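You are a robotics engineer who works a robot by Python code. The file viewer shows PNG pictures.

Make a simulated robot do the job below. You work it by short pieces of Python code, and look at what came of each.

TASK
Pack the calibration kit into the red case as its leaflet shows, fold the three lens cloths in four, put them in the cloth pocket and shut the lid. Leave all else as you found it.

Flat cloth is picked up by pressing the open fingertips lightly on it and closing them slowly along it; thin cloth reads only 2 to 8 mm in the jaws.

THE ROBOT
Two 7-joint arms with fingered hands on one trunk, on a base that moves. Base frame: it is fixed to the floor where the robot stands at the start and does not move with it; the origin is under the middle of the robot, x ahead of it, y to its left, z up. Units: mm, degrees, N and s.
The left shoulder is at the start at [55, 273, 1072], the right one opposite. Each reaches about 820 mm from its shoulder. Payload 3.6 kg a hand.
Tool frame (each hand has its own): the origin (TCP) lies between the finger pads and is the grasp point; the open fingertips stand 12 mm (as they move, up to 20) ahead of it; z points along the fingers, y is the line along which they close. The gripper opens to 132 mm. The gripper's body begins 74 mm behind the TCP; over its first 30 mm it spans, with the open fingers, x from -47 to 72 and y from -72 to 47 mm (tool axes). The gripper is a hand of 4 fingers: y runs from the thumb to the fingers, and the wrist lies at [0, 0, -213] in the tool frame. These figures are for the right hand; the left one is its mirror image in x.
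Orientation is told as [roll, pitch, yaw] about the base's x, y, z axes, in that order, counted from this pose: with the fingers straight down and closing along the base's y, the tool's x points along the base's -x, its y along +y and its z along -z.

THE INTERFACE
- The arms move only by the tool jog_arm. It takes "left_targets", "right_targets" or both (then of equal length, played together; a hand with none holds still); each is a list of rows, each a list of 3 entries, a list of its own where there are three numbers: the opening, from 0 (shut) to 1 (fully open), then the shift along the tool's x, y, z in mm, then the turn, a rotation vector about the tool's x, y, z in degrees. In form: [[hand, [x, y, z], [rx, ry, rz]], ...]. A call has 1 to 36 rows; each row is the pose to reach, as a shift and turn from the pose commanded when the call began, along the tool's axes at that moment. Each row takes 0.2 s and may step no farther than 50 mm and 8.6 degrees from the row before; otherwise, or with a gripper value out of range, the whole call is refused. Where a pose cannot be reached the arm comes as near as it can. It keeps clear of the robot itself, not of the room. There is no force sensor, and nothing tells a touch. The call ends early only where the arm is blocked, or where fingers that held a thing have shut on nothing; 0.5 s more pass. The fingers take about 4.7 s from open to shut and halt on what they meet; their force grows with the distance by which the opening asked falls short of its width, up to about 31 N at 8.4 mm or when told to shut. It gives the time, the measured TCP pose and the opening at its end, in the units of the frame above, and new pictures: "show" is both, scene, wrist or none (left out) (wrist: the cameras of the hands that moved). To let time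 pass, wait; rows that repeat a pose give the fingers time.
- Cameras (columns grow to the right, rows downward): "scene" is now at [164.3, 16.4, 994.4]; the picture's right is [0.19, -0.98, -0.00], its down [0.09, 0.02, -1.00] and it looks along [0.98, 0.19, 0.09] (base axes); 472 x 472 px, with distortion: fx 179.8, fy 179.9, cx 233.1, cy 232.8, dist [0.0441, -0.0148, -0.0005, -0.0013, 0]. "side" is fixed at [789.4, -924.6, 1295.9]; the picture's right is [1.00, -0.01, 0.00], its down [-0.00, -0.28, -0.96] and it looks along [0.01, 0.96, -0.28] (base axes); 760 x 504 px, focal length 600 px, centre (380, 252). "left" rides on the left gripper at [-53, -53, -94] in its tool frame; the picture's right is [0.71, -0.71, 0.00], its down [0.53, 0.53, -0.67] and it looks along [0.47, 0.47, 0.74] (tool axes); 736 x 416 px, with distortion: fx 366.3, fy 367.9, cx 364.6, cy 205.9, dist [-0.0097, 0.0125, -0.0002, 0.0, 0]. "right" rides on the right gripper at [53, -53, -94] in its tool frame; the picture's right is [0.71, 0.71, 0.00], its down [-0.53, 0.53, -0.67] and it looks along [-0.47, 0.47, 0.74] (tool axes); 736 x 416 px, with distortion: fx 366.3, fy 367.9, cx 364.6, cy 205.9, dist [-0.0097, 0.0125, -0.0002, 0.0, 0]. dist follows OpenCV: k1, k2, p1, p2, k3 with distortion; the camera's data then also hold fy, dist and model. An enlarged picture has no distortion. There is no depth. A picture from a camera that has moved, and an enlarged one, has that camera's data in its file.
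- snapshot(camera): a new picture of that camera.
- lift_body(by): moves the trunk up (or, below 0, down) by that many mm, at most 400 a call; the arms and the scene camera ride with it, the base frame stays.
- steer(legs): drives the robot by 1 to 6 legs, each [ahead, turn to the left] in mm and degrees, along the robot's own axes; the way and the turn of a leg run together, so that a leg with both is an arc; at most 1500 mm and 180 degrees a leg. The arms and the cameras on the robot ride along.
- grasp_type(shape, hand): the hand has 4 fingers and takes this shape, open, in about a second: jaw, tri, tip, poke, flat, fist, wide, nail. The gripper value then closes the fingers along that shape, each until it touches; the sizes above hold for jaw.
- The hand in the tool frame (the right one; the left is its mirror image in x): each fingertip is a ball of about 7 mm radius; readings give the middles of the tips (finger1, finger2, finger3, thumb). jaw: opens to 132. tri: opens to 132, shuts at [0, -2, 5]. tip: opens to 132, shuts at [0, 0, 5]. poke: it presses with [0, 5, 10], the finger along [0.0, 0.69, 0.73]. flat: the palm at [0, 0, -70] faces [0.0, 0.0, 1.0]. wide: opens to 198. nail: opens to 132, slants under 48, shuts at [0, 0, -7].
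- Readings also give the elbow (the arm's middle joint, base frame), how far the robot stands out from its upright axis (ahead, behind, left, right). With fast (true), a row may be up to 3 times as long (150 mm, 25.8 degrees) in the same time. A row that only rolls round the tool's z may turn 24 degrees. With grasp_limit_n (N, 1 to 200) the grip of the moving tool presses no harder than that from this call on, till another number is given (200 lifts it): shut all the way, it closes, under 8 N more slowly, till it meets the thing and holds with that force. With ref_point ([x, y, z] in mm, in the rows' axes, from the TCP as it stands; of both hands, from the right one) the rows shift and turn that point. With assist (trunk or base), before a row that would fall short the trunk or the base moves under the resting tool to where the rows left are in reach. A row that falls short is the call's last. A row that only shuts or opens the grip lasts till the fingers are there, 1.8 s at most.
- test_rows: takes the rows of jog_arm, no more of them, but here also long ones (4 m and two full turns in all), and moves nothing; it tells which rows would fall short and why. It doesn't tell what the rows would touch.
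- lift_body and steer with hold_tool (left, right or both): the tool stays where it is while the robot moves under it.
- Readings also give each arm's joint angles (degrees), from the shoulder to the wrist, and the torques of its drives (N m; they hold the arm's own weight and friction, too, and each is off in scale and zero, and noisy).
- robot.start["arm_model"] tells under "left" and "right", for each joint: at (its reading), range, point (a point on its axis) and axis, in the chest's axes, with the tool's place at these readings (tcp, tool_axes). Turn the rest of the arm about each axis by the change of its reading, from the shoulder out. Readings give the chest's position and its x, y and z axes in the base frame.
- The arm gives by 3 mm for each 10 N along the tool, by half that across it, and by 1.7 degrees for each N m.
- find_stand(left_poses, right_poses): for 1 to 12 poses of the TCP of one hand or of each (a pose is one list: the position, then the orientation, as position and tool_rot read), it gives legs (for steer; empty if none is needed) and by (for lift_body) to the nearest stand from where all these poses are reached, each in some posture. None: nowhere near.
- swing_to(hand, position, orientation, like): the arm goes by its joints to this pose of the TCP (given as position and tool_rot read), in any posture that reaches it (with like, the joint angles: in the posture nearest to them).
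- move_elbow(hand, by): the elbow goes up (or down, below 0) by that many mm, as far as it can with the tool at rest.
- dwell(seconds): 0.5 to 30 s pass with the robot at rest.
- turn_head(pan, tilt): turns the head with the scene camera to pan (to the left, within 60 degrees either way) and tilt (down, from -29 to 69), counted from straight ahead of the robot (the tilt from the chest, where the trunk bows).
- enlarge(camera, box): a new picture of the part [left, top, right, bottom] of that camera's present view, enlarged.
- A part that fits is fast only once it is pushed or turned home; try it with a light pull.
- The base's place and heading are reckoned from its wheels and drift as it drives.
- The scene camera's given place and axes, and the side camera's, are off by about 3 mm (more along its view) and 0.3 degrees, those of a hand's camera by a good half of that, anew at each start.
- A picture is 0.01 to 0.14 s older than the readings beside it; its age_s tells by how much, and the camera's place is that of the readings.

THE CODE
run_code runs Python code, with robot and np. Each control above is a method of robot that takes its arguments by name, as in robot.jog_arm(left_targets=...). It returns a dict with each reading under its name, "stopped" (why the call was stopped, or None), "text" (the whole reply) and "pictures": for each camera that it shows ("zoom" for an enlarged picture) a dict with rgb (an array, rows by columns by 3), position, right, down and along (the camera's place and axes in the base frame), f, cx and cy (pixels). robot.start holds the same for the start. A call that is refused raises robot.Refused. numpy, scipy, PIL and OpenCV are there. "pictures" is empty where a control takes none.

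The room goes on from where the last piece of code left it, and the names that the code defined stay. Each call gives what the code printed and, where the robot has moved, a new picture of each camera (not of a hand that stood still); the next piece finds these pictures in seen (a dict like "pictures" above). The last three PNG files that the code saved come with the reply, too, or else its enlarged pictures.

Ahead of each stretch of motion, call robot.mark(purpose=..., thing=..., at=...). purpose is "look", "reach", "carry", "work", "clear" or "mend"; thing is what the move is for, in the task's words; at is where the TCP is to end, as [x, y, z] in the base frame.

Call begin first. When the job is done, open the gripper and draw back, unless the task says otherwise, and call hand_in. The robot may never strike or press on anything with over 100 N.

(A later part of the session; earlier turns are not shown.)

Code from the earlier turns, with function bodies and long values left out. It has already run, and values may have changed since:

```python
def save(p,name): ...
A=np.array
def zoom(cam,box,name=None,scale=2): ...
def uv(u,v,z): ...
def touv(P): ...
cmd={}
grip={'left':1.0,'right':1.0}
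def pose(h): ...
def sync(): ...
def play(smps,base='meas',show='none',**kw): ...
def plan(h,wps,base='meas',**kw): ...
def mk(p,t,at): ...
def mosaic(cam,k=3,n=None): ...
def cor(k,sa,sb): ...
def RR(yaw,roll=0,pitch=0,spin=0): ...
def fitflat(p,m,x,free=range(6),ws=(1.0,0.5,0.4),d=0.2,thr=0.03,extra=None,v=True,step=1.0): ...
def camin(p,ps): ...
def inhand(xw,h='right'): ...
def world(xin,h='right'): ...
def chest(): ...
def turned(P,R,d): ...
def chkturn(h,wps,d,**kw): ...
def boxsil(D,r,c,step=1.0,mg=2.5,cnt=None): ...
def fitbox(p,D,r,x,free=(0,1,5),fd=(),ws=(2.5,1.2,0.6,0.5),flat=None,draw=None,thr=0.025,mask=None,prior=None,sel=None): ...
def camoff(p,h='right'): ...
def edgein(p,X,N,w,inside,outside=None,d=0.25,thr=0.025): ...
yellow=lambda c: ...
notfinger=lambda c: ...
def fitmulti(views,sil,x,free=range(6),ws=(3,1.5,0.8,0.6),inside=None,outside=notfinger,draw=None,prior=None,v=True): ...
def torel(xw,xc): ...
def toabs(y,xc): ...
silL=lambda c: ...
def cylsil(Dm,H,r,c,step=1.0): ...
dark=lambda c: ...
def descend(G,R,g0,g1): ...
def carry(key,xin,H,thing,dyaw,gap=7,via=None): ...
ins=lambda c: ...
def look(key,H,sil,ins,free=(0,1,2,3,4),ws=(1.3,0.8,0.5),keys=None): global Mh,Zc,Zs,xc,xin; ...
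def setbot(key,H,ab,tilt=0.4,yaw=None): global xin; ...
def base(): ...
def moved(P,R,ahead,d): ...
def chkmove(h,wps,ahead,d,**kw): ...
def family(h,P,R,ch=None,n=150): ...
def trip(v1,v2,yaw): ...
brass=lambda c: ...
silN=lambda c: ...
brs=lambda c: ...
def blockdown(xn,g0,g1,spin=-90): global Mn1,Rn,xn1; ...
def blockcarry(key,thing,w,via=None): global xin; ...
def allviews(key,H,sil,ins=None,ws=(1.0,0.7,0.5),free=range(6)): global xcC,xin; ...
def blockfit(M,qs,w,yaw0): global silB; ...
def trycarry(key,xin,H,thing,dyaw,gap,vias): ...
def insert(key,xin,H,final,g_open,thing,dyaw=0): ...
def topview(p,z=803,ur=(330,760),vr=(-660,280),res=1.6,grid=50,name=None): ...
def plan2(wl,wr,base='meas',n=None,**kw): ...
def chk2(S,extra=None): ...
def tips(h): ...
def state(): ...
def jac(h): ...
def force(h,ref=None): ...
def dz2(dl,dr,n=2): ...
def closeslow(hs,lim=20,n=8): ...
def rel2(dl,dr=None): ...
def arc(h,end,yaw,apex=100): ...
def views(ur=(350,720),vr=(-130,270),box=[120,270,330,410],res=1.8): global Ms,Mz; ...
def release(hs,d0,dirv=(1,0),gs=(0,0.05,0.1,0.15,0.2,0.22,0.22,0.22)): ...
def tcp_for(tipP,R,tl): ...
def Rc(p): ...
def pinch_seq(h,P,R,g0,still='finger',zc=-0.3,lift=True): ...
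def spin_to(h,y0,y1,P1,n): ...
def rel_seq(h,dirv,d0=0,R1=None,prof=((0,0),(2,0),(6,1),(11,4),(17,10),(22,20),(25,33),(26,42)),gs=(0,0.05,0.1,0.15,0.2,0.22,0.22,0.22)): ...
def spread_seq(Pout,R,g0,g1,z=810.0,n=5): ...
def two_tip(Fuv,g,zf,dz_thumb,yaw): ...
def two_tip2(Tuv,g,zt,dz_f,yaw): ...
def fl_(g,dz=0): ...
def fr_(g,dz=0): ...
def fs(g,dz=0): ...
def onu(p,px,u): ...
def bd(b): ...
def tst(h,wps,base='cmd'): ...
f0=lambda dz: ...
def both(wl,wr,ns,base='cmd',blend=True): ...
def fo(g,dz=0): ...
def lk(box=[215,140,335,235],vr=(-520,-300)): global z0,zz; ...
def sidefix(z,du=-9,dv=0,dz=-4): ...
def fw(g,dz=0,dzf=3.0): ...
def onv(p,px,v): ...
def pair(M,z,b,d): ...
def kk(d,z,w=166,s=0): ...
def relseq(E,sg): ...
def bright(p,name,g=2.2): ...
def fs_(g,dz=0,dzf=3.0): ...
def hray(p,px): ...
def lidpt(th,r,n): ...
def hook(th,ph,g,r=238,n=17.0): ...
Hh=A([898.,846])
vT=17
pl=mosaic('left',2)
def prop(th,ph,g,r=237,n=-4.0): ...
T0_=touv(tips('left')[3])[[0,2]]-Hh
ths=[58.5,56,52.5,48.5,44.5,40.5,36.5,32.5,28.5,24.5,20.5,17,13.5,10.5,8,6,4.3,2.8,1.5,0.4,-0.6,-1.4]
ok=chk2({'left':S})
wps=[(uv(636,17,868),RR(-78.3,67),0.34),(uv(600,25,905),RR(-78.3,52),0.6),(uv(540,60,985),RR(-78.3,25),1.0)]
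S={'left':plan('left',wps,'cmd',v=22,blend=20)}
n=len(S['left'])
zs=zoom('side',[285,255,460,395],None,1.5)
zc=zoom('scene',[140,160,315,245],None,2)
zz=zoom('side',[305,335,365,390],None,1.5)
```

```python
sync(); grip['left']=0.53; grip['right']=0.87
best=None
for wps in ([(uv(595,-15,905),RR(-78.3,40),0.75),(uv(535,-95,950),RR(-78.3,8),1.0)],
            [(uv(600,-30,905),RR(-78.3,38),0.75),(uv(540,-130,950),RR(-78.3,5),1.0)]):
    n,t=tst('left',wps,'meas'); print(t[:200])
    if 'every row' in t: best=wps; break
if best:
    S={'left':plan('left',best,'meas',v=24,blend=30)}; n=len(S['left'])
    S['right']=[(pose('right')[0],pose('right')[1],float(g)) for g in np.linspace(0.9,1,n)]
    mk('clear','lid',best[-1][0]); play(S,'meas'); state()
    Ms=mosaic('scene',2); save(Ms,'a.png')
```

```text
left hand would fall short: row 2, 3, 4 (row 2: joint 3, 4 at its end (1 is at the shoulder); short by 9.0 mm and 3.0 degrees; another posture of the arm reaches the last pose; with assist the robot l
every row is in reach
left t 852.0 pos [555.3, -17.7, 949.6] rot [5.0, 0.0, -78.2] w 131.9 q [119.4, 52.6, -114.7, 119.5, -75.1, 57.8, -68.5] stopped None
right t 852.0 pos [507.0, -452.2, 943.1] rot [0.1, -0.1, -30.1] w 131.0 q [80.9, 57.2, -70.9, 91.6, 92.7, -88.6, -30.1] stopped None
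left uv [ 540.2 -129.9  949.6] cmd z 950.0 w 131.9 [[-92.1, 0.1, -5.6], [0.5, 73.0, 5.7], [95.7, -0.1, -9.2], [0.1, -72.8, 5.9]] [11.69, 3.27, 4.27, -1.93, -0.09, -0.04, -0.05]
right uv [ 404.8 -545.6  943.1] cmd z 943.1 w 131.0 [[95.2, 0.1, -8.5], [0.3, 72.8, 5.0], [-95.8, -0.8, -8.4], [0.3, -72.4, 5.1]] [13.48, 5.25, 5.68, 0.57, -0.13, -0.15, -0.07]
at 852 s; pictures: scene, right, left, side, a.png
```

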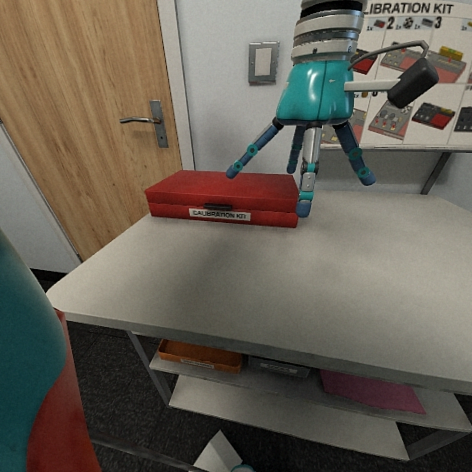

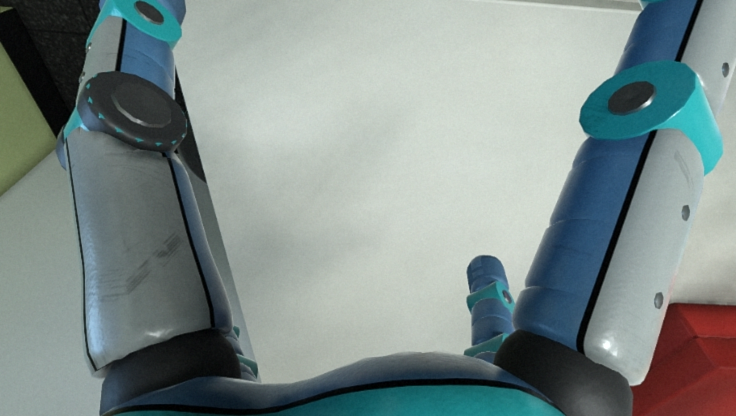

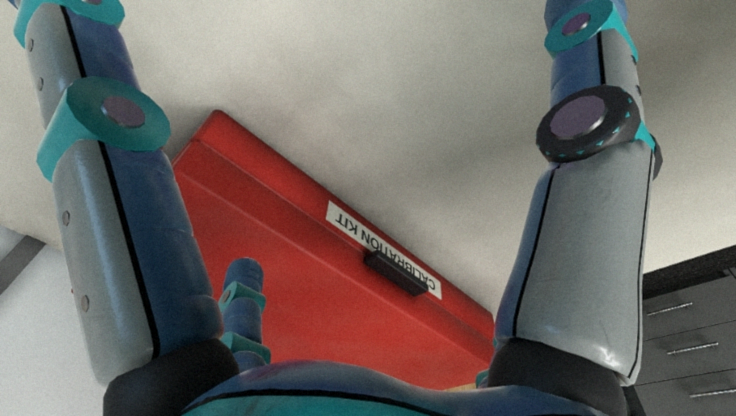

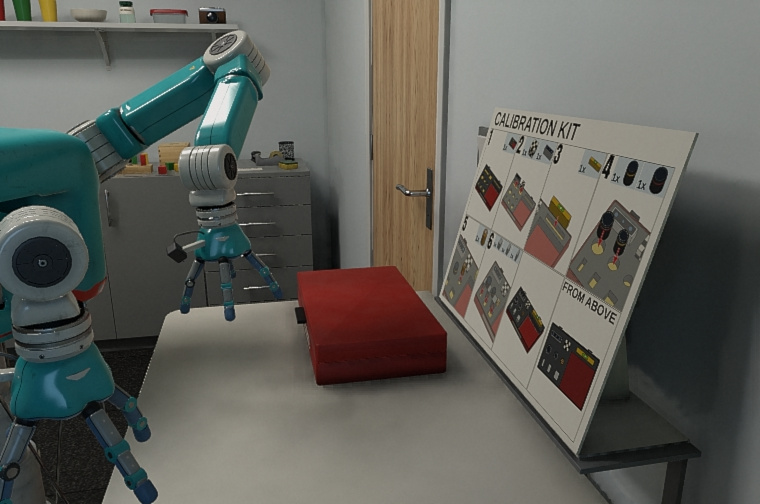

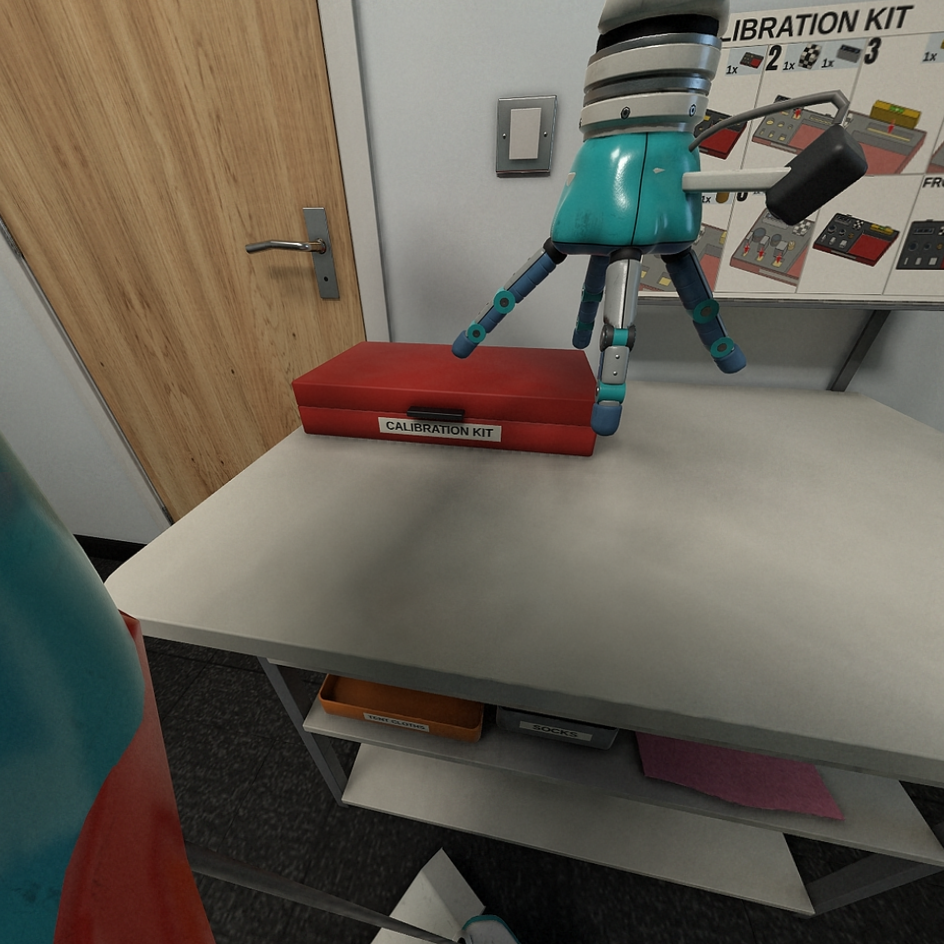

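Request:
hand_in()

```text
Handed in.
```

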